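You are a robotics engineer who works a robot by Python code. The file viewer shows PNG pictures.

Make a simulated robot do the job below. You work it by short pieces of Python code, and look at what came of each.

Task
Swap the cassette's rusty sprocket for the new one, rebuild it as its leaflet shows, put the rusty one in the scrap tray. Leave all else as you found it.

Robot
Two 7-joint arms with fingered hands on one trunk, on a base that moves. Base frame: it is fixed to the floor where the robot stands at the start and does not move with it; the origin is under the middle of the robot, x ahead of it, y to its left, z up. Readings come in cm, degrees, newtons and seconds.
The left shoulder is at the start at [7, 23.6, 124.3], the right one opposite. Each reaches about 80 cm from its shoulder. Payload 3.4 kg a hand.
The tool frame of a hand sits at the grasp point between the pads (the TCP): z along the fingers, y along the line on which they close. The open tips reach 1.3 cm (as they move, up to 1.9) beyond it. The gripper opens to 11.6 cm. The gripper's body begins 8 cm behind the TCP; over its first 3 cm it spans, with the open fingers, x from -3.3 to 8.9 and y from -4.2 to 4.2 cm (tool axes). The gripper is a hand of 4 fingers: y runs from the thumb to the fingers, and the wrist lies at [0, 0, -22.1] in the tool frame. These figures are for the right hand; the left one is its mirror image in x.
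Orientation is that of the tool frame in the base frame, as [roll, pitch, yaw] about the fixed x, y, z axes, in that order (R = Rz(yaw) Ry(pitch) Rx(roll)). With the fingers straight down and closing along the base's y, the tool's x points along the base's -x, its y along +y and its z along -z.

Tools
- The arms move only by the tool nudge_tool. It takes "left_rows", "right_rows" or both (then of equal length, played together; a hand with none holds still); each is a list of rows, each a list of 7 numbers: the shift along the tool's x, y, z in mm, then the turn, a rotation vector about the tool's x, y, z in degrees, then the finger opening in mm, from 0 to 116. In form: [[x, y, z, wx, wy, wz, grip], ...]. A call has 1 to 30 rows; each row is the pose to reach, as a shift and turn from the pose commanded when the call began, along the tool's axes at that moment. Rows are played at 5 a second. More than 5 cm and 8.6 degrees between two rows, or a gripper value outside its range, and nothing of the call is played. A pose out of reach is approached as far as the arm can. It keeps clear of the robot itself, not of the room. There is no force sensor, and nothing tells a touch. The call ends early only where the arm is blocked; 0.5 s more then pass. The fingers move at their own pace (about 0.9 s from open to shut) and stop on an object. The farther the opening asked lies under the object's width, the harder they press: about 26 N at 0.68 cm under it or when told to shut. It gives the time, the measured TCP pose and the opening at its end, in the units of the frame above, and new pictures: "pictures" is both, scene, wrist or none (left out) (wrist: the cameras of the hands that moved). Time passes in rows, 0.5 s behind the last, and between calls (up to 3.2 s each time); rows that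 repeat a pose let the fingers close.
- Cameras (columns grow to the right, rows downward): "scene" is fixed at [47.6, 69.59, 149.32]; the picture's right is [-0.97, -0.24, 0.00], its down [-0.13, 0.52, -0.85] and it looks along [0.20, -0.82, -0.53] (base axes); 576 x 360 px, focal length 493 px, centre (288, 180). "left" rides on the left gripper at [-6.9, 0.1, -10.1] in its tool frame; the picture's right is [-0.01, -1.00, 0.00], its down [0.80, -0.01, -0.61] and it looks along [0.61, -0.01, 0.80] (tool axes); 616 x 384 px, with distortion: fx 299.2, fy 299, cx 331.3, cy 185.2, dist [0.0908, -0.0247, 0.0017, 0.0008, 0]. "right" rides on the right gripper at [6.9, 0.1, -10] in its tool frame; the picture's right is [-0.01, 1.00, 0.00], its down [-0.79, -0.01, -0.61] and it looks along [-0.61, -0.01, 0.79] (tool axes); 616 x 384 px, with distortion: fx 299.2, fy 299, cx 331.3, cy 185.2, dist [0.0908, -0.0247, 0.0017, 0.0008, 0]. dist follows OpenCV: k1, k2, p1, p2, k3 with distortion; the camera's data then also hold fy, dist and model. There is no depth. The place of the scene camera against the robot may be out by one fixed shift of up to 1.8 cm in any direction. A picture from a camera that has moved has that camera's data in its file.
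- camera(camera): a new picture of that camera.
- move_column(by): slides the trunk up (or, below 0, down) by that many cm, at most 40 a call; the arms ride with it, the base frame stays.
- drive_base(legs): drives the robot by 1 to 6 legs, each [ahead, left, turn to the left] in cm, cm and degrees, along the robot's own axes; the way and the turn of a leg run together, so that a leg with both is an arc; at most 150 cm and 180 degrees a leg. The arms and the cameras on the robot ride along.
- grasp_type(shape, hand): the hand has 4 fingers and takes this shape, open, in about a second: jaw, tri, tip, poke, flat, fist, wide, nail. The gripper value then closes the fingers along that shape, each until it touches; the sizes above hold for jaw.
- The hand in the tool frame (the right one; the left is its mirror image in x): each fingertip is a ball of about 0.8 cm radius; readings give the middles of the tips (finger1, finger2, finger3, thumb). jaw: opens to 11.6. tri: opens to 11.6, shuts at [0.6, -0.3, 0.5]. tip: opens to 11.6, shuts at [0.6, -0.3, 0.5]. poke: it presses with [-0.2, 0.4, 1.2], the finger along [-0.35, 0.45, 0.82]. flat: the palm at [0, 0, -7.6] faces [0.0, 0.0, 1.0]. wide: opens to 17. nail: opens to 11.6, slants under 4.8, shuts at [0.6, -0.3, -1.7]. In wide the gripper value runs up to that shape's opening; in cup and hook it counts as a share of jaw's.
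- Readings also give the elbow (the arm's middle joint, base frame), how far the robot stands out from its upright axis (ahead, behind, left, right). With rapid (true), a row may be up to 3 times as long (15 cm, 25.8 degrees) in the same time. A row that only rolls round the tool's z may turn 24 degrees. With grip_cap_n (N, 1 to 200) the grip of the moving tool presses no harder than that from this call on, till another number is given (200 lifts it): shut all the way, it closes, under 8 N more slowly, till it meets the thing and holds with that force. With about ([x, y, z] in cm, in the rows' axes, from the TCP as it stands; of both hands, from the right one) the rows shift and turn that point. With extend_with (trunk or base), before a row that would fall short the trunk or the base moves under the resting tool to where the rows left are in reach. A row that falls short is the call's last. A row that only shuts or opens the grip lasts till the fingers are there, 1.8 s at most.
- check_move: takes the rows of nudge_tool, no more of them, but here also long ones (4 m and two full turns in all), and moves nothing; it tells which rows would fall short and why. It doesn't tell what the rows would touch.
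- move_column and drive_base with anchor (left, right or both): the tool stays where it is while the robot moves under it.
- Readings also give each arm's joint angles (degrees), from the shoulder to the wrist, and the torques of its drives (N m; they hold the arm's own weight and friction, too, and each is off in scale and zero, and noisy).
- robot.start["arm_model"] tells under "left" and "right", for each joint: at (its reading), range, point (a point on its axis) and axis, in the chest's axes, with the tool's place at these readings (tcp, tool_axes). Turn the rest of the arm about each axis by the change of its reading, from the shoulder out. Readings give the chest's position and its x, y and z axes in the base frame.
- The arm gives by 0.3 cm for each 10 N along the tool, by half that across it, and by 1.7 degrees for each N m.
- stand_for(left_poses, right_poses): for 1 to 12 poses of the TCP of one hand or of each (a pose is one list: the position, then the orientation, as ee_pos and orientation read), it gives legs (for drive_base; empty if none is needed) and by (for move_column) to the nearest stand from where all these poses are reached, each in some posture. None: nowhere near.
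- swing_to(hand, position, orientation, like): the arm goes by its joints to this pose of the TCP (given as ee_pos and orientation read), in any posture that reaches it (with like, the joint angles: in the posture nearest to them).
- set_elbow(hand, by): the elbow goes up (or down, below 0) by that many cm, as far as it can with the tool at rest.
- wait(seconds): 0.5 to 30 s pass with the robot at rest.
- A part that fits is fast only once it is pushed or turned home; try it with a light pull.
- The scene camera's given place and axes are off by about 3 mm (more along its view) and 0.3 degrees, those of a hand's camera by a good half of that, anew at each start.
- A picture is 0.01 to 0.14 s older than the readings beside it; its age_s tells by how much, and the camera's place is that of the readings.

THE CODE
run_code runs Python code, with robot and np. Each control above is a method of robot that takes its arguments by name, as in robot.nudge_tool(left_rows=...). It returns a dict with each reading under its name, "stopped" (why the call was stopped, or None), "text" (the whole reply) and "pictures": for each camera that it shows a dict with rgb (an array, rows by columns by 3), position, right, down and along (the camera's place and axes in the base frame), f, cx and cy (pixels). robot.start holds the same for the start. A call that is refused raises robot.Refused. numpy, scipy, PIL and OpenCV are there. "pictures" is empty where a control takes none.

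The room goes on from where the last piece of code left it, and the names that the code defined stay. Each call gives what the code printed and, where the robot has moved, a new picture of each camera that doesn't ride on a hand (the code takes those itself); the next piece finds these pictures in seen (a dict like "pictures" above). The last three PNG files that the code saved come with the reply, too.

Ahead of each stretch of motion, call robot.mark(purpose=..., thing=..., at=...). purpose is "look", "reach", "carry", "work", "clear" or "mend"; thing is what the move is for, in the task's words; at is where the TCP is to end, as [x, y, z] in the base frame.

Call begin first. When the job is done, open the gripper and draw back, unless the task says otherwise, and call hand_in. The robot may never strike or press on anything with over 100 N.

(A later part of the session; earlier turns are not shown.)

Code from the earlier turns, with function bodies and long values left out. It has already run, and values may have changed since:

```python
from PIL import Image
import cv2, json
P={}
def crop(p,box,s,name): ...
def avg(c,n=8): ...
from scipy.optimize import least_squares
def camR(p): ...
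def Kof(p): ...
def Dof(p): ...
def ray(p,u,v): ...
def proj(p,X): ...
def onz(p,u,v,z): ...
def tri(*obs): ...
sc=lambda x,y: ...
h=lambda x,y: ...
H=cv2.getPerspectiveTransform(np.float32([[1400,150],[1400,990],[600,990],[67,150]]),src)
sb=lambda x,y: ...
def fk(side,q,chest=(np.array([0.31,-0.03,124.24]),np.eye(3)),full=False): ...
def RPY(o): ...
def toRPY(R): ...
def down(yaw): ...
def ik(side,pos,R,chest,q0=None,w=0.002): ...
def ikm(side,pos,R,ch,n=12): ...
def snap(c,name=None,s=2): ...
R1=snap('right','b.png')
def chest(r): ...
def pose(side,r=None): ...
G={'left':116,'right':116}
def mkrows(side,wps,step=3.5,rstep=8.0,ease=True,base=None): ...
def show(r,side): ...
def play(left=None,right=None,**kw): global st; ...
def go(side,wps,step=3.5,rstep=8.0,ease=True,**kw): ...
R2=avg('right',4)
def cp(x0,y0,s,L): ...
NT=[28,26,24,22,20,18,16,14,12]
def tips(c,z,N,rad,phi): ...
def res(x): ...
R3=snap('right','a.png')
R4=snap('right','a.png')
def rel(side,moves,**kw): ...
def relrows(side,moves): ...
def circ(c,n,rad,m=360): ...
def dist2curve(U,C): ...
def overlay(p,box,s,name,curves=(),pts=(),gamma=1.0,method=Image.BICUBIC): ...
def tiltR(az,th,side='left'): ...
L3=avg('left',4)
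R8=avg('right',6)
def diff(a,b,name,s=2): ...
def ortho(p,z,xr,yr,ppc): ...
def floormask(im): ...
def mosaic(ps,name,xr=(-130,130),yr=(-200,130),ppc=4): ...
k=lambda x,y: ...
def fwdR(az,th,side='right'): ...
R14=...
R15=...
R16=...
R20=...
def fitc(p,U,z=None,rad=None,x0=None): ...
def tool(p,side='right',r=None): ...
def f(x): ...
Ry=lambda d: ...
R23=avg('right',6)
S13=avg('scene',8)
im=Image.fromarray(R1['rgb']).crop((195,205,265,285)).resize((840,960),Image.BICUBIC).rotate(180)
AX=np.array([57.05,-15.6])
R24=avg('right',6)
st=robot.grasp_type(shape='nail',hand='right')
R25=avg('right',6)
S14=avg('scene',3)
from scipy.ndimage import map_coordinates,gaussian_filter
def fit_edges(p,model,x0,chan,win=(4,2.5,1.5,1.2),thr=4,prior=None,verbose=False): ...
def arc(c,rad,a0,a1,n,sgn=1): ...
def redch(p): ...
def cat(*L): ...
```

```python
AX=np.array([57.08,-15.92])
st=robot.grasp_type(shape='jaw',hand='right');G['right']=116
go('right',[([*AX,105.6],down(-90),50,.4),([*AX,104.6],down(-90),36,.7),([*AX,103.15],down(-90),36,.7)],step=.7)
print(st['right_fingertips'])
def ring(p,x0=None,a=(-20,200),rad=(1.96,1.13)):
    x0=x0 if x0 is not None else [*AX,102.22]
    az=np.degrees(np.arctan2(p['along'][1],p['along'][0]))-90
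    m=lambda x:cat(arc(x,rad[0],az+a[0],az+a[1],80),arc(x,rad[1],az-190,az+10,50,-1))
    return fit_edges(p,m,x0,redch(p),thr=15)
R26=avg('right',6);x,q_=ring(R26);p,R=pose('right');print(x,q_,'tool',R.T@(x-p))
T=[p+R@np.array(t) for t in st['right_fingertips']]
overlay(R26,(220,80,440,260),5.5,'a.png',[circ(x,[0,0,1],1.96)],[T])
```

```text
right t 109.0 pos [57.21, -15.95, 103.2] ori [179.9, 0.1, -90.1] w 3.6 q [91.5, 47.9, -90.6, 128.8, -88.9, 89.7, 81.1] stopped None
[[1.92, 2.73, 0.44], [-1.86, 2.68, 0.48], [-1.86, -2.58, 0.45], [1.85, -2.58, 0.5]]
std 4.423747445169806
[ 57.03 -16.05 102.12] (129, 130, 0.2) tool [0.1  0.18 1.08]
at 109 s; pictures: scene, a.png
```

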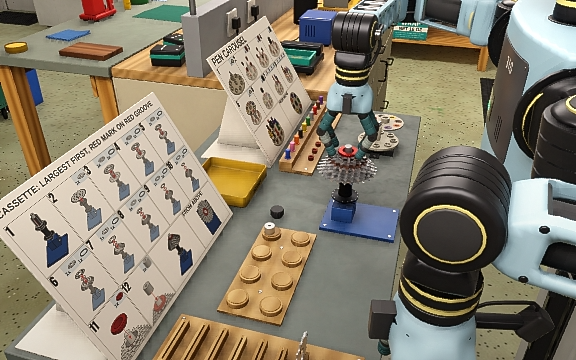

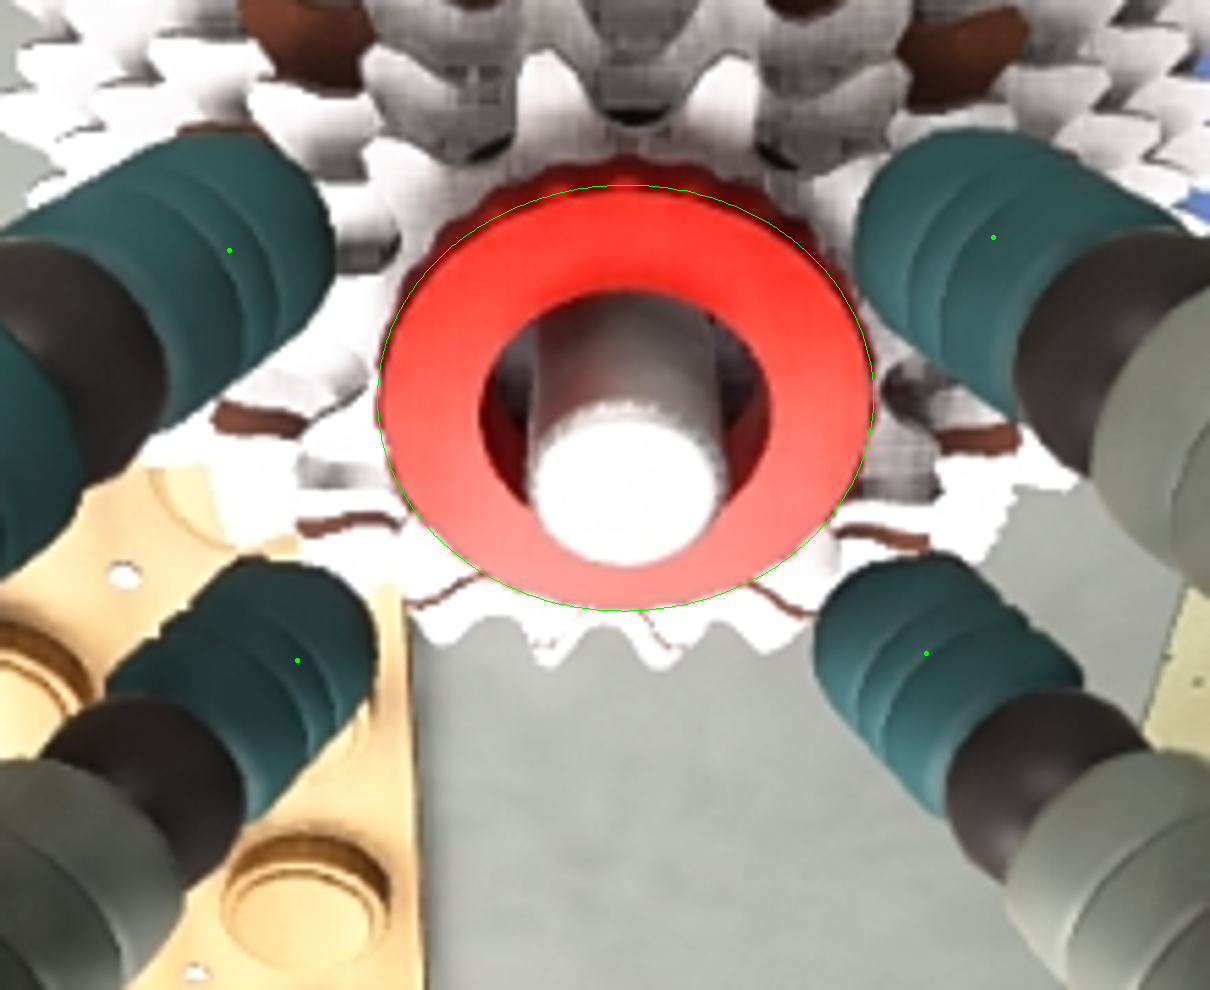

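```python
def trel(side,rows,**kw): return play(**{side:[[round(float(v),3) for v in r_] for r_ in rows]},**kw)
def ringtool(name=None,n=4,x0=None):
    p_=avgq('right',n);p,R=pose('right');x,q_=ring(p_,x0);t=R.T@(x-p)+[0,.05,0];print('ring',x,q_,'tool',t)
    if name: overlay(p_,(220,80,440,260),5.5,name,[circ(x,[0,0,1],1.96)],[[p+R@np.array(t_) for t_ in st['right_fingertips']]])
    return p_,t
def avgq(c,n=4):
    L=[robot.camera(camera=c)['pictures'][c] for i in range(n)]
    p=dict(L[-1]);p['rgb']=np.mean([l['rgb'].astype(float) for l in L],0).round().astype(np.uint8);return p
trel('right',[[1,2.2,2,0,0,0,36],[1,2.2,2,0,0,0,36],[1,2.2,2,0,0,0,10],[1,2.2,2,0,0,0,10],[1,2.2,2,0,0,0,10]],grip_cap_n=15)
print(st['right_fingertips'],st['right_joint torques'])
R27,t=ringtool('a.png')
```

```text
right t 110.6 pos [56.97, -15.98, 102.94] ori [179.9, 0.1, -90.1] w 2.49 q [91.2, 48.2, -90.8, 129.2, -89.2, 89.5, 81.2] stopped None
[[1.8, 2.24, 0.48], [-1.85, 2.12, 0.43], [-1.94, -1.83, 0.39], [1.9, -1.93, 0.39]] [9.84, -0.17, 7.87, -0.21, -0.33, 0.02, 0.08]
ring [ 57.06 -15.8  102.16] (129, 130, 0.1) tool [-0.18 -0.04  0.78]
at 111 s; pictures: scene, a.png
```

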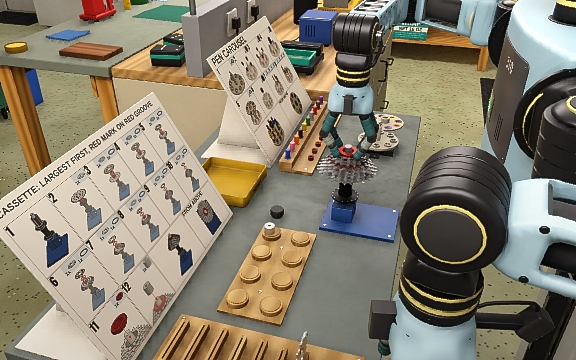

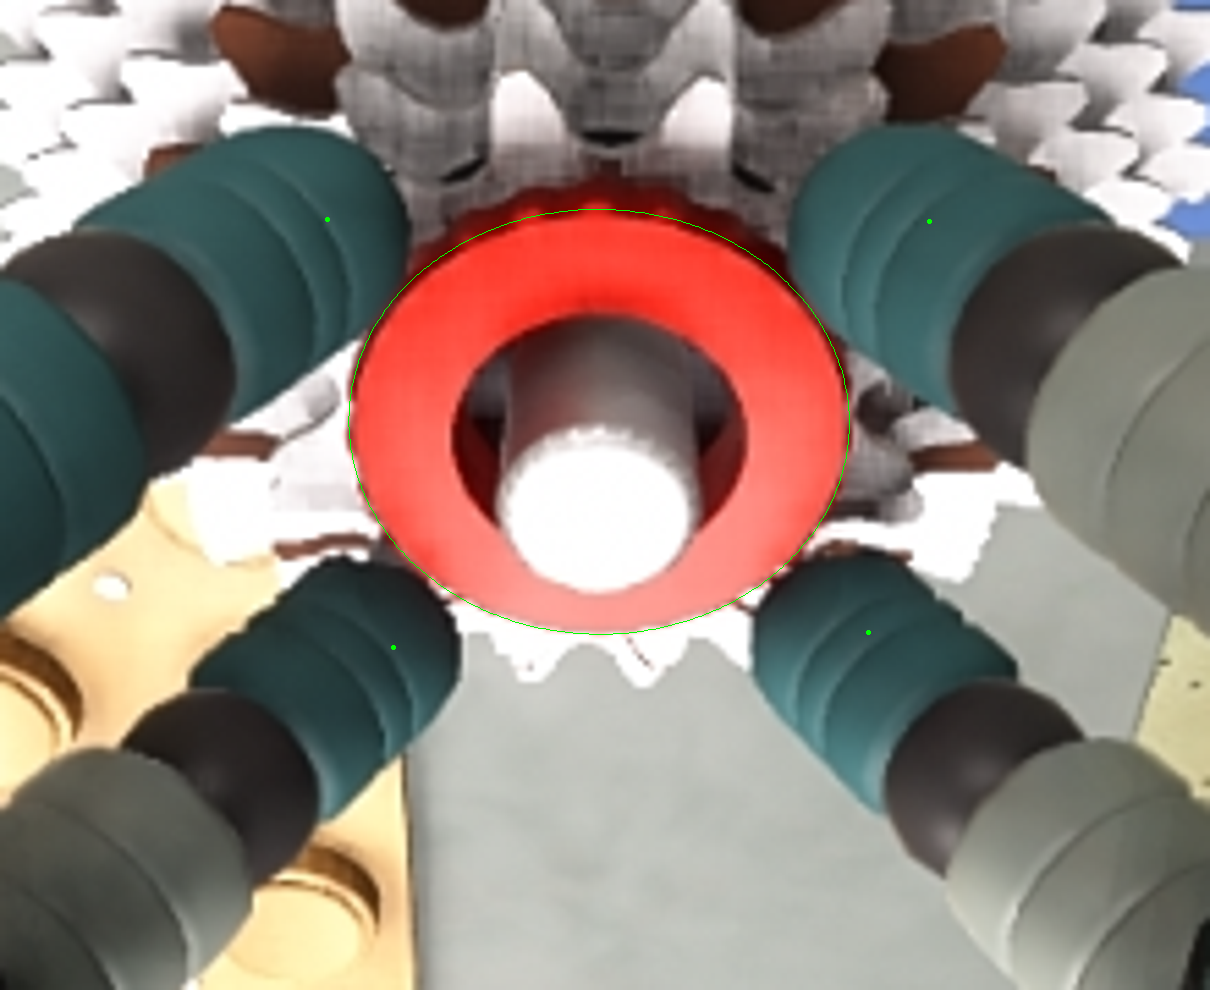

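```python
CT={s:{kk:v for kk,v in tool(P[s],s,robot.start).items() if kk!='rgb'} for s in ('left','right')}
print({s:[np.round(CT[s][kk],4).tolist() for kk in ('position','right','down','along')] for s in CT})
def virt(p,side='right',yaw=0):
    """picture with its camera in a clean frame: TCP at the origin, z up, X=tool x, Y=-tool y"""
    q=dict(CT[side]);q['rgb']=p['rgb'];F=np.diag([1.,-1,-1])
    for kk in ('position','right','down','along'):q[kk]=F@q[kk]
    return q
def ringv(p,x0=(0,0,-.85)):
    x,q_=ring(virt(p),list(x0));return x*[1,-1,-1],q_
print(ringv(R26,(.1,-.2,-1.08)),ringv(R27))
def knurl(p,x,rad=1.93,dz=0,a=(-70,70)):
    q=virt(p);c=x*[1,-1,-1];A=np.arange(a[0],a[1],.5);out=[]
    for rr_ in (rad,):
        U=proj(q,np.c_[c[0]+rr_*np.cos(np.radians(A)),c[1]+rr_*np.sin(np.radians(A)),np.full(len(A),c[2]+dz)])
        v=map_coordinates(redch(p),[U[:,1],U[:,0]],order=3);v=v-gaussian_filter(v,16)
    return A,v
A,v=knurl(R27,ringv(R27)[0],1.95,0,(150,210))
for n in [20,24,28,30,32,36]:print(n,round(abs((v*np.exp(-1j*n*np.radians(A))).mean()),2),end='; ')
robot.mark(purpose='work',thing='lockring',at=pose('right')[0].tolist())
trel('right',[[0,0,0,0,0,-a_,10] for a_ in [4,10,18,28,37.5]])
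print(st['right_fingertips'],st['right_joint torques'])
R28=avgq('right',4);x,q_=ringv(R28);print(x,q_)
overlay(R28,(220,80,440,260),5.5,'a.png')
```

```text
{'left': [[-6.95, 0.0554, -10.1299], [-0.0099, -1.0, -0.0037], [0.7937, -0.0057, -0.6082], [0.6082, -0.009, 0.7938]], 'right': [[6.7476, 0.0351, -10.0682], [-0.0091, 1.0, 0.0019], [-0.7947, -0.0062, -0.6069], [-0.6069, -0.007, 0.7948]]}
(array([-0.17,  0.04,  1.13]), (129, 130, 0.19)) (array([-0.26, -0.17,  0.92]), (129, 130, 0.19))
20 1.98; 24 2.8; 28 0.6; 30 1.15; 32 1.73; 36 3.23; right t 112.2 pos [56.66, -15.85, 103.15] ori [-180.0, -0.7, -53.1] w 1.95 q [90.5, 47.8, -90.7, 129.5, -90.4, 89.7, 44.8] stopped None
[[1.85, 1.67, 0.32], [-1.93, 0.8, 0.06], [-1.87, -0.19, -0.16], [2.01, -1.3, 0.12]] [10.54, 1.36, 6.94, -1.62, -1.4, 0.47, -0.29]
[ 0.01 -0.22  1.11] (91, 130, 0.31)
at 112 s; pictures: scene, a.png
```

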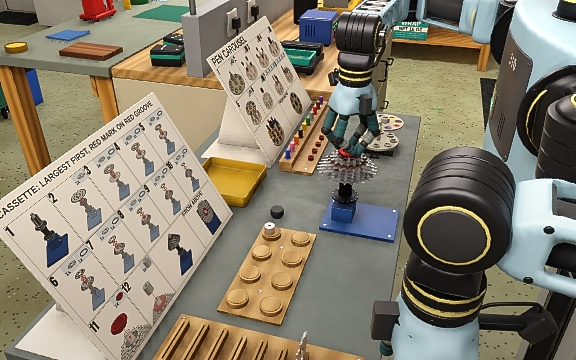

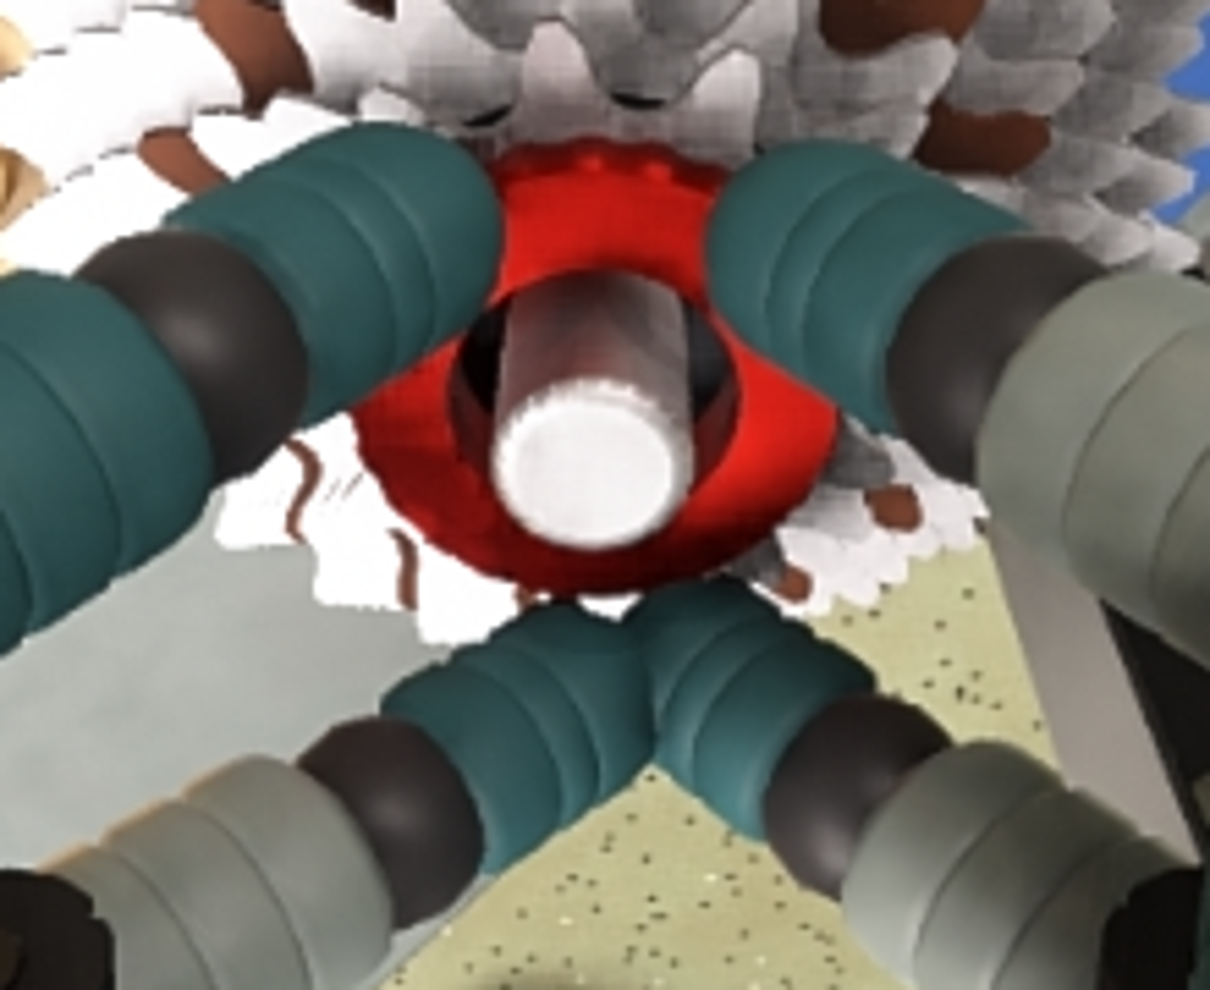

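```python
def tealch(p):
    a=p['rgb'].astype(float)+8;return 200*((a[...,1]+a[...,2])/2-a[...,0])/a.sum(2)-a.mean(2)*.25
def sil(cam,c,rho,a0,a1,n=14):
    d=c-cam;D=np.linalg.norm(d);d/=D;u=np.array([0,1.,0]);u-=d*(u@d);u/=np.linalg.norm(u);v=np.cross(u,d)
    if v[0]<0:v=-v
    a=np.radians(np.linspace(a0,a1,n));N=np.outer(np.cos(a),u)+np.outer(np.sin(a),v)
    return c-d*rho**2/D+N*rho*np.sqrt(1-rho**2/D**2),N
def calib(p,w,side='right'):
    q=dict(CT[side]);q['rgb']=p['rgb'];y=w/2+.8
    def m(x):
        L=[]
        for sx in (1.9,-1.9):
            for sy in (1,-1):
                c=np.array([sx,sy*(y+x[4]),.5])+x[:3]
                L.append(sil(q['position'],c,x[3],*((110,205) if sy>0 else (-25,70))))
        return cat(*L)
    x,s=fit_edges(q,m,[0,0,0,.75,0],tealch(p),win=(5,3,2,1.5),thr=4);return q,m,x,s
for nm,p,w in [('R3',R3,3.8),('R4',R4,3.4),('R8',R8,1.0),('R26',R26,3.6),('R16',R16,3.6),('R23',R23,4.8),('R15',R15,4.4)]:
    q,m,x,s=calib(p,w);print(nm,x,s)
q,m,x,s=calib(R26,3.6);overlay(q,(220,80,440,260),5.5,'a.png',[],[m(x)[0]])
```

```text
R3 [-0.5   0.07  0.49  0.8   0.18] (30, 56, 0.07)
R4 [-0.04 -0.03 -0.16  0.73  0.08] (27, 56, 0.22)
R8 [ 0.76  0.05 -1.09  0.69  0.07] (24, 56, 0.13)
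R26 [-0.55 -0.24  0.46  0.84  0.14] (49, 56, 0.2)
R16 [-0.42 -0.22  0.33  0.77  0.02] (56, 56, 0.2)
R23 [-0.43 -0.24  0.34  0.78  0.  ] (56, 56, 0.19)
R15 [-0.31 -0.23  0.2   0.71 -0.18] (47, 56, 0.21)
at 112 s; pictures: a.png
```

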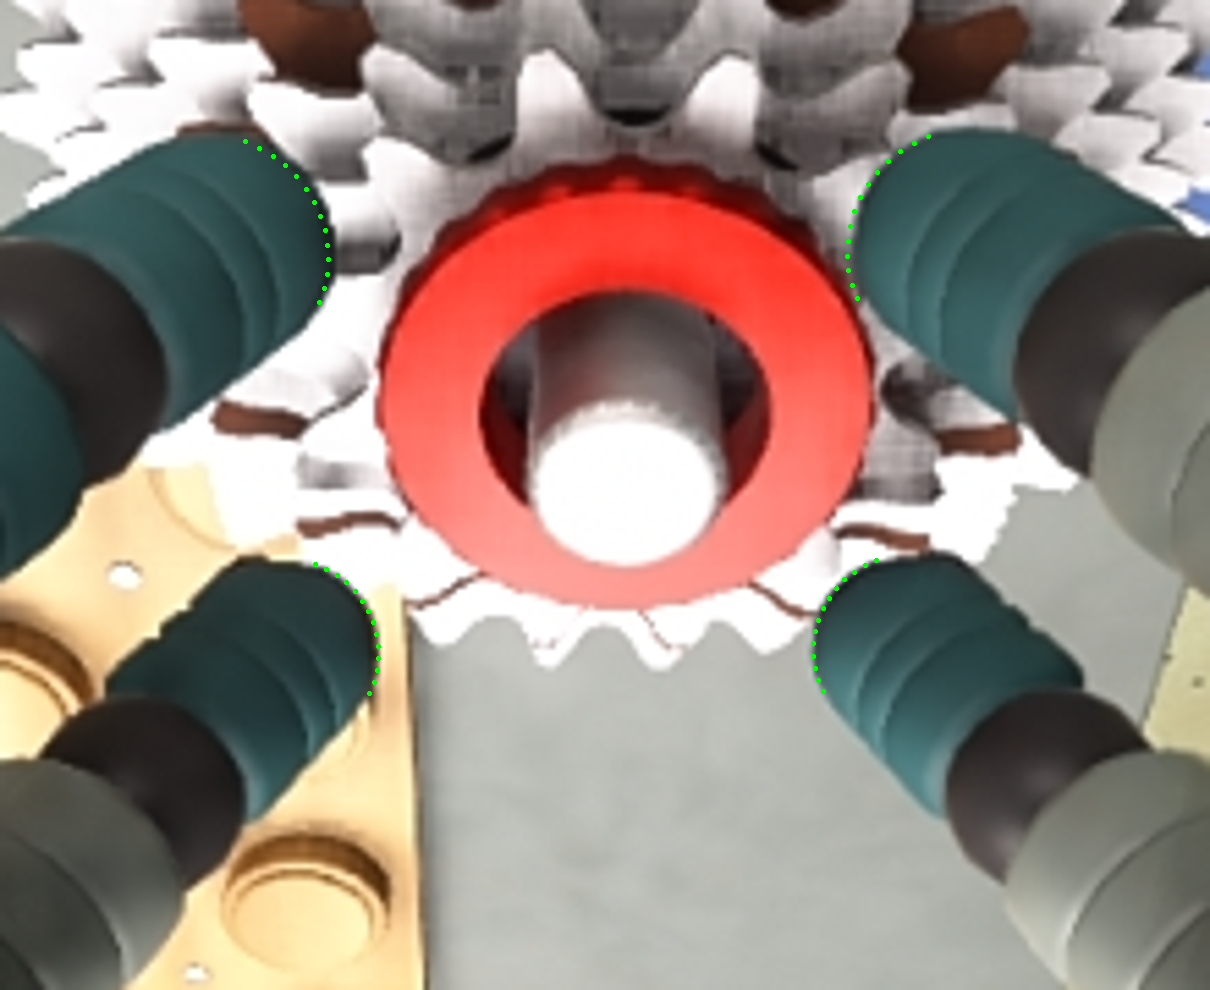

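```python
def play(left=None,right=None,**kw):
    global st,last
    if left and right:
        n=max(len(left),len(right));left=left+[left[-1]]*(n-len(left));right=right+[right[-1]]*(n-len(right))
    a={}
    if left:a['left_rows']=left
    if right:a['right_rows']=right
    st=robot.nudge_tool(**a,pictures='wrist',**kw)
    for s,x in (('left',left),('right',right)):
        if x:
            G[s]=x[-1][6];show(st,s);print('   tips',st[s+'_fingertips'],'tq',st[s+'_joint torques'])
    if st['stopped']: print(st['text'])
    return st
robot.mark(purpose='reach',thing='lockring',at=[55.9,-14.3,103.1])
trel('right',[[0,0,-1,0,0,0,30],[-3,0,-2,0,0,0,50],[-11,0,-2,0,0,0,52],[-19,0,-1.5,0,0,0,52]])
tt=tool(st['pictures']['right']);print([np.round(tt[kk],4).tolist() for kk in ('position','right','down','along')])
R29=avgq('right',4);tt=tool(R29);print([np.round(tt[kk],4).tolist() for kk in ('position','right','down','along')])
print(ringv(R29,(1.7,.15,-1.1)))
overlay(R29,(220,40,440,220),5.5,'a.png')
```

```text
right t 113.7 pos [55.89, -14.48, 103.06] ori [179.8, -0.3, -52.5] w 5.23 q [90.3, 45.0, -90.6, 130.2, -90.3, 89.9, 47.8] stopped None
   tips [[1.9, 3.44, 0.52], [-1.87, 3.36, 0.42], [-1.98, -3.5, 0.54], [1.89, -3.34, 0.52]] tq [9.82, -0.55, 8.75, -0.08, -0.17, -0.08, 0.05]
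[[6.8885, 0.062, -9.9839], [-0.0075, 1.0, -0.0008], [-0.7956, -0.0065, -0.6059], [-0.6059, -0.0039, 0.7955]]
[[6.8885, 0.062, -9.9839], [-0.0075, 1.0, -0.0008], [-0.7956, -0.0065, -0.6059], [-0.6059, -0.0039, 0.7955]]
(array([ 1.53, -0.06,  0.99]), (130, 130, 0.3))
at 114 s; pictures: scene, a.png
```

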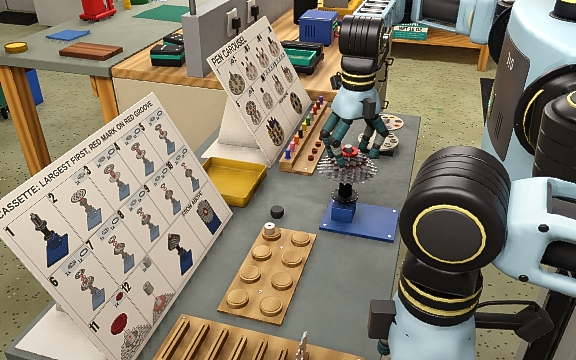

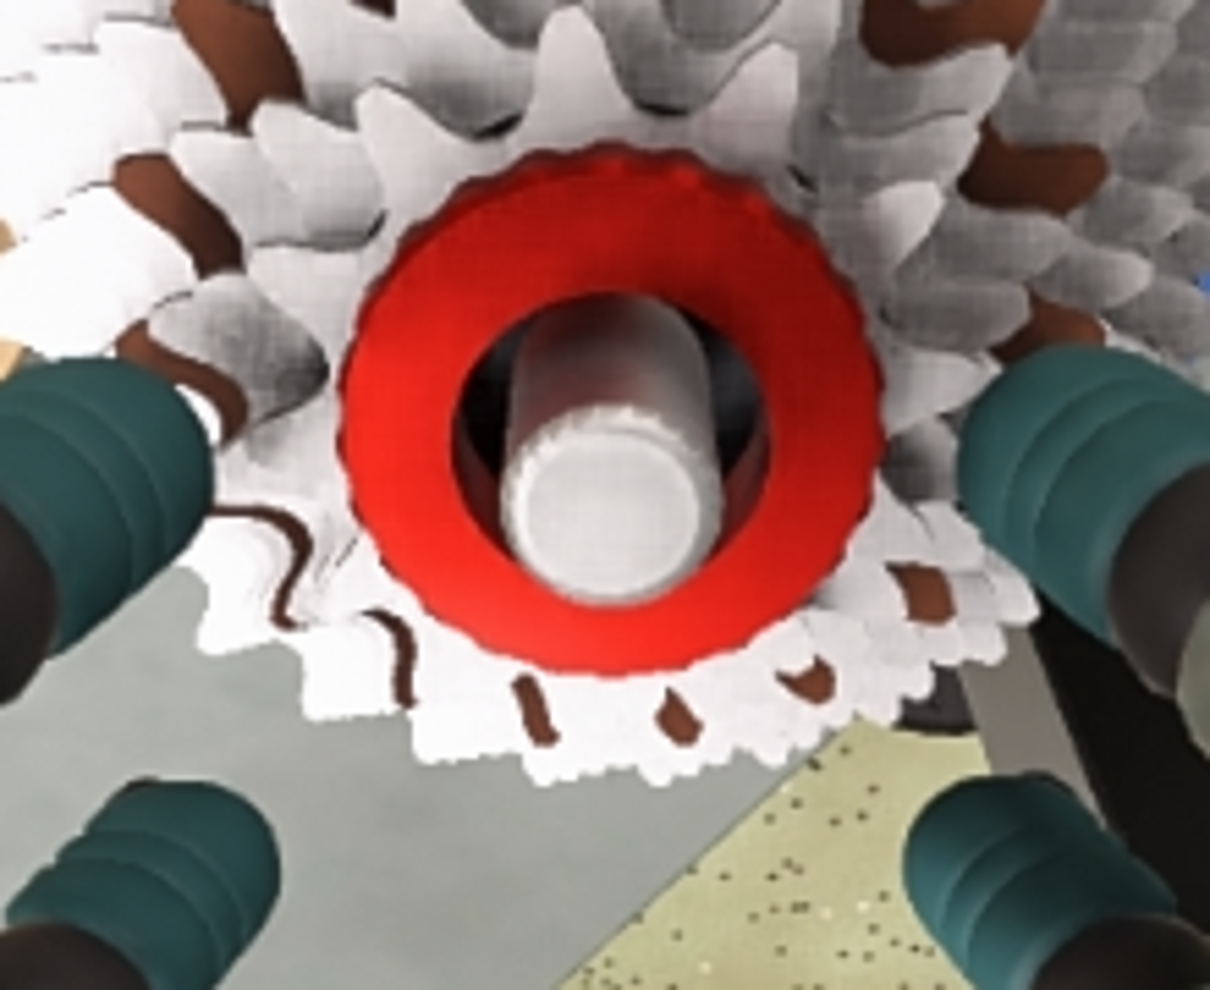

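```python
CT['right']={kk:v for kk,v in tt.items() if kk not in('rgb','r')}
sets=[(R14,11.6),(R24,11.6),(R16,3.6),(R23,4.8),(R29,5.2),(R26,3.6),(R8,1.0)]
def tipmodel(x,w,cam):
    L=[]
    for sx in (1.9,-1.9):
        for sy in (1,-1):
            c=np.array([sx,sy*(w/2+.8),.5])+x[:3]
            L.append(sil(cam,c,x[3],*((125,200) if sy>0 else (-20,55))))
    return cat(*L)
E=[]
for p,w in sets:
    q=dict(CT['right']);q['rgb']=p['rgb']
    x,s=fit_edges(q,lambda x:tipmodel(x,w,q['position']),[-.1,-.16,.15,.75],tealch(p),win=(4,3,2,1.5),thr=4);print(w,x,s)
    E.append((q,w,x))
def f(x):
    out=[]
    for q,w,xi in E:
        P_,N=tipmodel(xi,w,q['position']);U=proj(q,P_);n=proj(q,P_+.02*N)-U;n/=np.linalg.norm(n,axis=1)[:,None]
        out.append(((proj(q,tipmodel(x,w,q['position'])[0])-U)*n).sum(1))
    return np.concatenate(out)
s=least_squares(f,[0,0,0,.75],loss='soft_l1');print(s.x,np.std(s.fun))
```

```text
11.6 [-0.19 -0.14  0.24  0.78] (55, 56, 0.2)
11.6 [-0.16 -0.16  0.21  0.79] (56, 56, 0.24)
3.6 [-0.27 -0.15  0.46  0.74] (56, 56, 0.18)
4.8 [-0.27 -0.17  0.44  0.77] (56, 56, 0.22)
5.2 [-0.27 -0.19  0.47  0.71] (56, 56, 0.11)
3.6 [-0.17 -0.16  0.35  0.74] (53, 56, 0.26)
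1.0 [-0.44 -0.17  0.7   0.77] (56, 56, 0.2)
[-0.17 -0.16  0.25  0.78] 0.6229685402204123
at 114 s; pictures: none, as the robot has not moved
```

```python
NOM={kk:v for kk,v in tt.items() if kk not in('rgb','r')}
CT['right']=dict(NOM);CT['right']['position']=NOM['position']+[.1,.16,-.13]
def ringv(p,x0=(0,0,-.85)):
    x,q_=ring(virt(p),list(x0),rad=(1.975,1.145));return x*[1,-1,-1],q_
print(ringv(R26,(.1,-.2,-1.0)),ringv(R27,(0,0,-.8)),ringv(R29,(1.7,-.1,-.9)))
def real(p,side='right'):
    """picture with the calibrated camera in the base frame"""
    q=dict(p);Rc=camR(p).T@camR(NOMS[side]);q['position']=p['position']+Rc@(CT[side]['position']-NOMS[side]['position']);return q
NOMS={'right':NOM,'left':CT['left']}
for p in (R24,R25,R26,R27,R29):print(ring(real(p),[57.0,-15.9,102.2],rad=(1.975,1.145)))
o=ortho(real(R24),100.35,(52,62.2),(-21,-10.8),100);Image.fromarray(o).save('a.png')
```

```text
(array([0.02, 0.26, 1.2 ]), (129, 130, 0.11)) (array([-0.07,  0.05,  0.98]), (129, 130, 0.11)) (array([1.73, 0.16, 1.05]), (130, 130, 0.21))
(array([ 56.92, -15.87, 102.05]), (130, 130, 0.11))
(array([ 56.92, -15.95, 102.1 ]), (130, 130, 0.2))
(array([ 56.87, -16.08, 102.15]), (129, 130, 0.11))
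(array([ 56.9 , -15.83, 102.19]), (129, 130, 0.11))
(array([ 56.81, -15.96, 102.  ]), (130, 130, 0.21))
at 114 s; pictures: a.png
```

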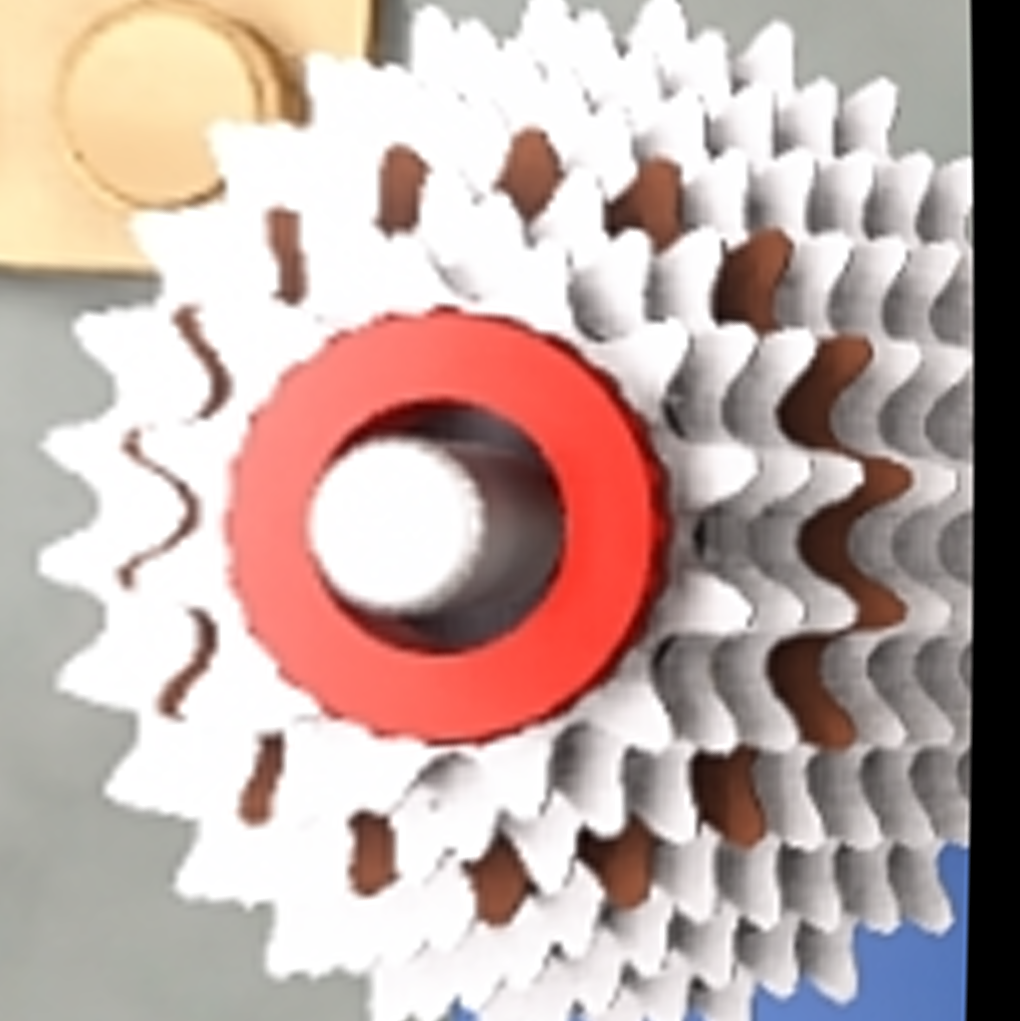

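```python
trel('right',[[-1.7,1.6,3.5,0,0,0,52],[-1.7,1.6,3.5,0,0,0,48],[-1.7,1.6,3.5,0,0,0,28],[-1.7,1.6,3.5,0,0,0,28],[-1.7,1.6,3.5,0,0,0,28],[-1.7,1.6,3.5,0,0,0,28]],grip_cap_n=10)
R30=avgq('right',4);print(ringv(R30,(1.9,0,-.7)))
overlay(R30,(220,40,440,220),5.5,'a.png')
```

```text
right t 115.7 pos [55.6, -14.42, 102.88] ori [-180.0, -0.3, -52.5] w 3.14 q [90.0, 45.0, -90.8, 130.7, -90.8, 89.7, 48.3] stopped None
   tips [[1.86, 2.54, 0.4], [-1.91, 1.35, 0.26], [-1.84, -1.14, 0.17], [1.88, -2.53, 0.43]] tq [9.34, -0.73, 6.76, -0.08, -0.25, 0.07, 0.08]
(array([ 1.98, -0.  ,  0.86]), (110, 130, 0.2))
at 116 s; pictures: scene, a.png
```

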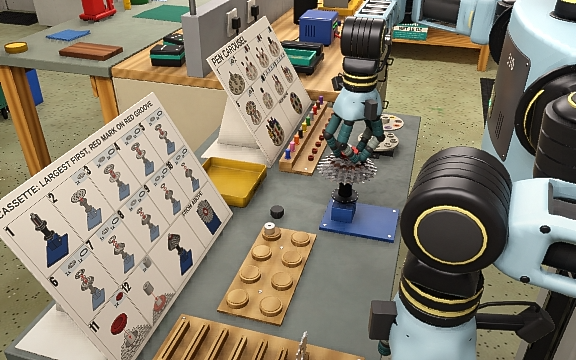

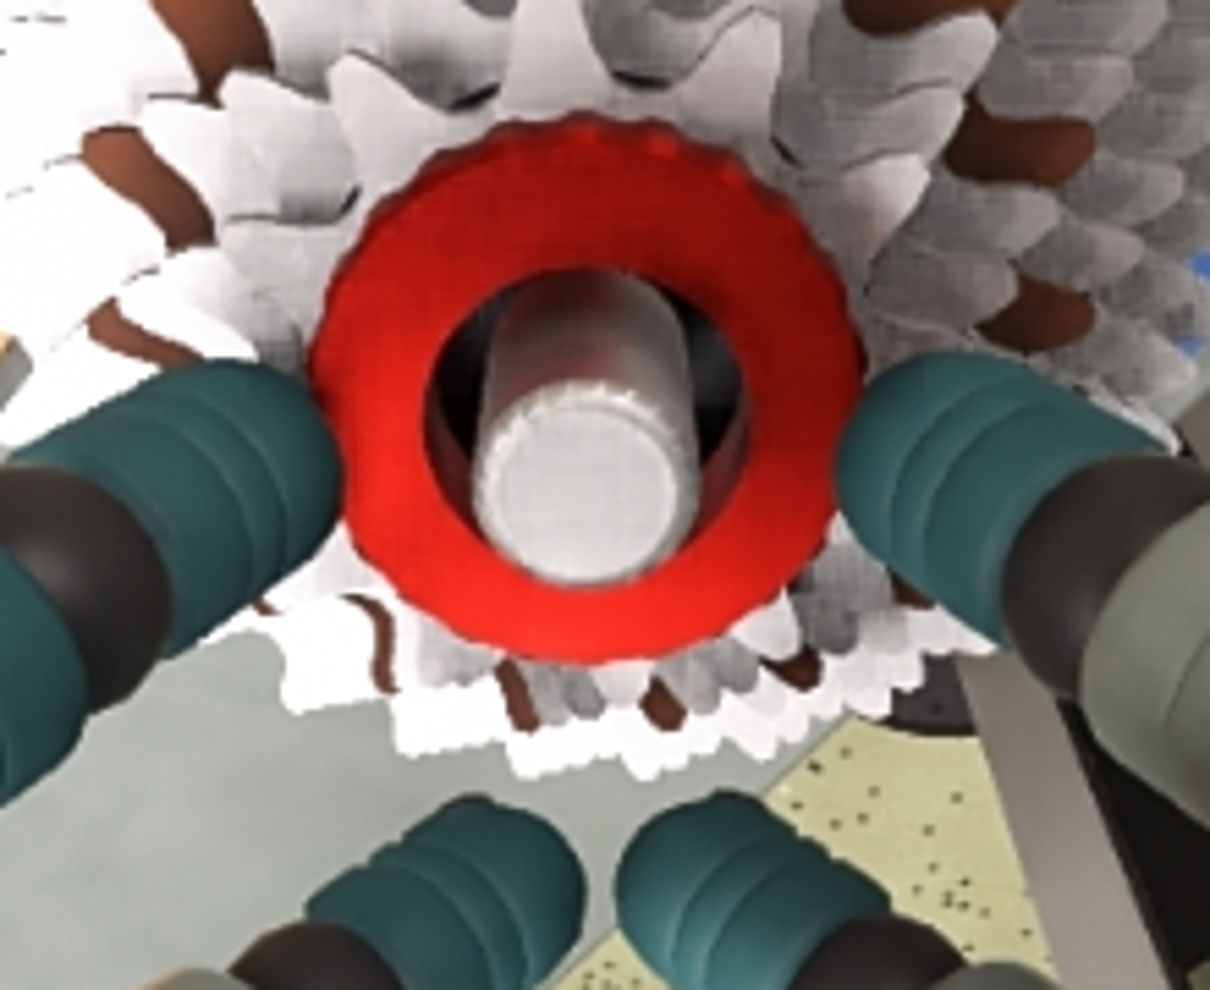

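```python
robot.mark(purpose='work',thing='lockring',at=[57,-14,102.7])
trel('right',[[0,0,1.5,0,0,0,28],[0,0,2.5,0,0,-4,28]]+[[0,0,2.5,0,0,-a_,28] for a_ in [12,24,36,48,56,60]],about=[1.92,0,0])
R31=avgq('right',4);print(ringv(R31,(1.9,0,-.7)))
overlay(R31,(220,40,440,220),5.5,'a.png')
```

```text
Traceback (most recent call last):
  File "code73", line 3, in <module>
    trel('right',[[0,0,1.5,0,0,0,28],[0,0,2.5,0,0,-4,28]]+[[0,0,2.5,0,0,-a_,28] for a_ in [12,24,36,48,56,60]],about=[1.92,0,0])
    ~~~~^^^^^^^^^^^^^^^^^^^^^^^^^^^^^^^^^^^^^^^^^^^^^^^^^^^^^^^^^^^^^^^^^^^^^^^^^^^^^^^^^^^^^^^^^^^^^^^^^^^^^^^^^^^^^^^^^^^^^^^^
  File "code66", line 2, in trel
    def trel(side,rows,**kw): return play(**{side:[[round(float(v),3) for v in r_] for r_ in rows]},**kw)
                                     ~~~~^^^^^^^^^^^^^^^^^^^^^^^^^^^^^^^^^^^^^^^^^^^^^^^^^^^^^^^^^^^^^^^^
  File "code69", line 9, in play
    st=robot.nudge_tool(**a,pictures='wrist',**kw)
Refused: row 4 steps farther than a row can; nothing moved
at 116 s; pictures: scene
```

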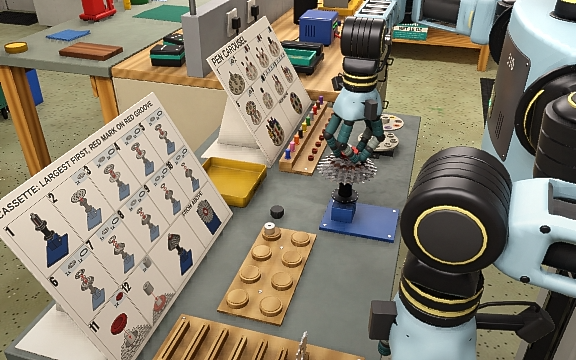

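```python
trel('right',[[0,0,1.5,0,0,0,28],[0,0,2.5,0,0,-4,28]]+[[0,0,2.5,0,0,-a_,28] for a_ in [12,20,28,36,44,52,60,67.5]],about=[1.92,0,0])
R31=avgq('right',4);print(ringv(R31,(1.9,0,-.7)))
overlay(R31,(220,40,440,220),5.5,'a.png')
```

```text
right t 118.5 pos [54.77, -16.61, 102.9] ori [179.8, -0.5, 14.6] w 2.85 q [91.8, 50.5, -92.0, 134.5, -90.1, 88.6, -20.7] stopped None
   tips [[1.95, 2.69, 0.4], [-1.95, 1.26, 0.21], [-1.88, -1.12, 0.23], [1.92, -2.35, 0.36]] tq [7.5, -0.83, 5.68, -0.23, -0.64, -0.61, -0.18]
(array([2.04, 0.11, 0.89]), (107, 130, 0.19))
at 119 s; pictures: scene, a.png
```

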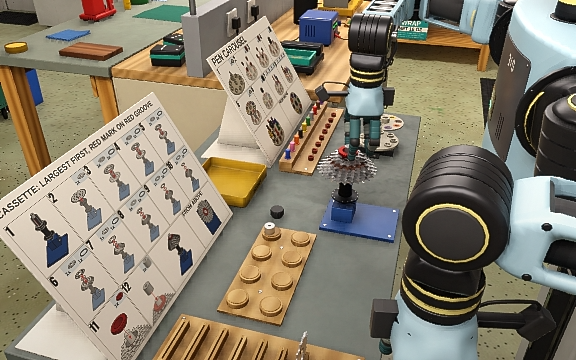

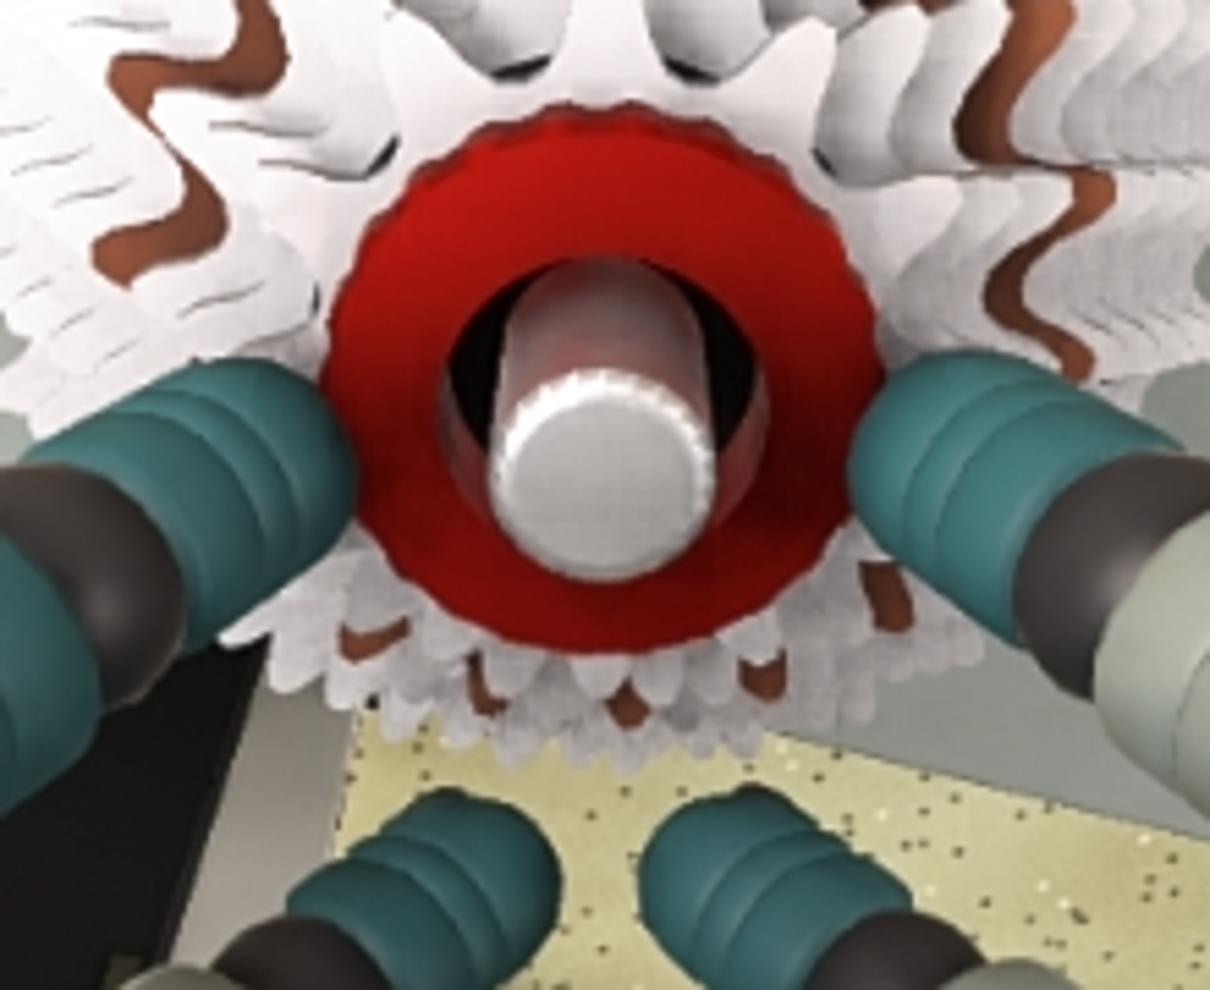

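```python
R31=avgq('right',24)
def face(p,x,yaw,ppc=110):
    q=virt(p);c=x*[1,-1,-1];g=np.arange(-2.3,2.3,1/ppc);Xb,Yb=np.meshgrid(-g,-g,indexing='ij')
    a=np.radians(yaw);X=np.cos(a)*Xb+np.sin(a)*Yb;Y=-np.sin(a)*Xb+np.cos(a)*Yb
    U=proj(q,np.c_[c[0]+X.ravel(),c[1]+Y.ravel(),np.full(X.size,c[2])])
    return np.stack([map_coordinates(p['rgb'][...,i].astype(float),[U[:,1],U[:,0]],order=3).reshape(X.shape) for i in range(3)],-1),np.hypot(X,Y)
out=[];raw=[]
for p,x0,yaw in [(R26,(0,-.2,-1.1),-90),(R29,(1.7,-.1,-1),-52.5),(R31,(2,-.1,-.9),14.6)]:
    x,_=ringv(p,x0);F,rr_=face(p,x,yaw);m=(rr_>1.25)&(rr_<1.85);I=np.log(F[...,0]+10)
    d=gaussian_filter(I*m,3)/np.maximum(gaussian_filter(m*1.,3),1e-3)-gaussian_filter(I*m,18)/np.maximum(gaussian_filter(m*1.,18),1e-3)
    out.append(np.repeat((np.clip(128+d*m*5000,0,255))[...,None],3,-1));raw.append(np.clip(F,0,255))
Image.fromarray(np.vstack([np.hstack(raw),np.hstack(out)]).astype(np.uint8)).save('a.png')
```

```text
at 119 s; pictures: a.png
```

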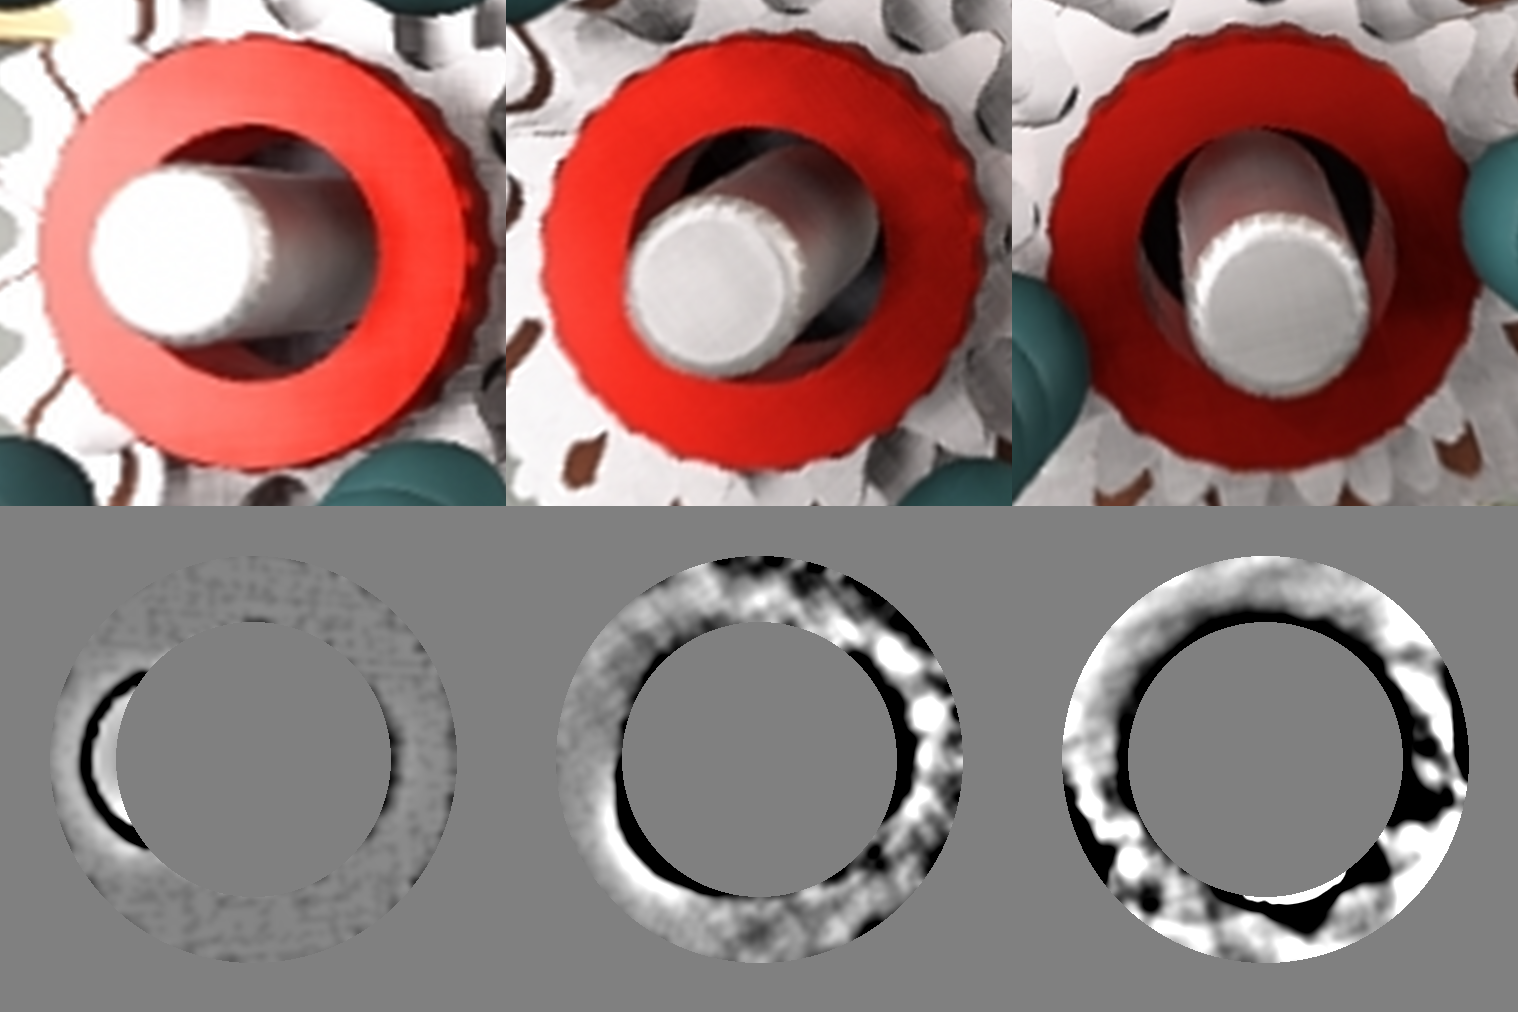

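```python
def kphase(p,x,yaw,rngs=((120,240),),N=24,ret=False):
    q=virt(p);c=x*[1,-1,-1];A=np.concatenate([np.arange(a,b,.75) for a,b in rngs]);I=gaussian_filter(redch(p),.4);rs=np.arange(1.8,2.25,.004);R_=[]
    for a in A:
        d=np.array([np.cos(np.radians(a)),np.sin(np.radians(a)),0]);U=proj(q,c+np.outer(rs,d))
        v=map_coordinates(I,[U[:,1],U[:,0]],order=3);g=np.maximum(-np.gradient(v),0)**2;R_.append((g*rs).sum()/g.sum())
    R_=np.array(R_);v=R_-gaussian_filter(R_,10)
    if ret:return A,v
    z=(v*np.exp(1j*N*np.radians(A+yaw))).mean()*2
    return round(abs(z),3),round(np.degrees(np.angle(z))/N%(360/N),1)
for nm,p,x0,yaw in [('R24',R24,(.2,0,-7),-89.8),('R25',R25,(.3,0,-4.3),-90.1),('R26',R26,(0,-.2,-1.1),-90.1),('R27',R27,(0,0,-1),-90.1),('R29',R29,(1.7,-.1,-1),-52.5),('R30',R30,(2,0,-.9),-52.5),('R31',R31,(2,-.1,-.9),14.6)]:
    x,_=ringv(p,x0);print(nm,x,[(N,kphase(p,x,yaw,N=N)) for N in (22,24,26,28)])
```

```text
R24 [0.28 0.15 7.21] [(22, (np.float64(0.008), np.float64(7.8))), (24, (np.float64(0.022), np.float64(14.6))), (26, (np.float64(0.008), np.float64(6.3))), (28, (np.float64(0.007), np.float64(6.3)))]
R25 [ 0.33 -0.04  4.46] [(22, (np.float64(0.01), np.float64(8.5))), (24, (np.float64(0.024), np.float64(14.9))), (26, (np.float64(0.008), np.float64(6.2))), (28, (np.float64(0.004), np.float64(7.1)))]
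R26 [0.02 0.26 1.2 ] [(22, (np.float64(0.004), np.float64(7.7))), (24, (np.float64(0.008), np.float64(1.1))), (26, (np.float64(0.008), np.float64(11.1))), (28, (np.float64(0.008), np.float64(5.3)))]
R27 [-0.07  0.06  0.99] [(22, (np.float64(0.005), np.float64(9.6))), (24, (np.float64(0.004), np.float64(3.1))), (26, (np.float64(0.004), np.float64(11.5))), (28, (np.float64(0.001), np.float64(6.3)))]
R29 [1.73 0.16 1.05] [(22, (np.float64(0.005), np.float64(14.8))), (24, (np.float64(0.01), np.float64(8.1))), (26, (np.float64(0.004), np.float64(2.7))), (28, (np.float64(0.001), np.float64(5.3)))]
R30 [ 1.98 -0.    0.86] [(22, (np.float64(0.003), np.float64(14.0))), (24, (np.float64(0.006), np.float64(7.6))), (26, (np.float64(0.003), np.float64(2.0))), (28, (np.float64(0.001), np.float64(3.7)))]
R31 [2.04 0.11 0.88] [(22, (np.float64(0.002), np.float64(6.2))), (24, (np.float64(0.012), np.float64(7.3))), (26, (np.float64(0.006), np.float64(8.2))), (28, (np.float64(0.003), np.float64(2.2)))]
at 119 s; pictures: none, as the robot has not moved
```

```python
def rstate(name='a.png',x0=(2,0,-.9)):
    p=avgq('right',8);x,q_=ringv(p,x0);yaw=st['right_orientation'][2]
    print('ring',x,q_,'phase',kphase(p,x,yaw),kphase(p,x,yaw,((-50,50),)))
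    if name:overlay(p,(220,40,440,220),5.5,name)
    return p,x
print(kphase(R31,ringv(R31,(2,0,-.9))[0],14.6,((-50,50),)))
trel('right',[[0,0,0,0,0,-a_,28] for a_ in [5,12,20]],about=[1.95,0,0])
R32,x=rstate()
```

```text
(np.float64(0.014), np.float64(7.7))
right t 119.8 pos [55.07, -17.11, 102.92] ori [179.6, -0.3, 34.4] w 2.98 q [91.2, 51.7, -91.5, 134.1, -90.2, 89.1, -41.9] stopped None
   tips [[1.95, 2.69, 0.4], [-1.95, 1.26, 0.21], [-1.88, -1.12, 0.23], [1.78, -2.36, 0.39]] tq [6.16, -1.53, 4.31, 0.21, -0.06, -0.48, -0.27]
ring [1.86 0.12 0.87] (108, 130, 0.2) phase (np.float64(0.012), np.float64(7.4)) (np.float64(0.009), np.float64(7.8))
at 120 s; pictures: scene, a.png
```

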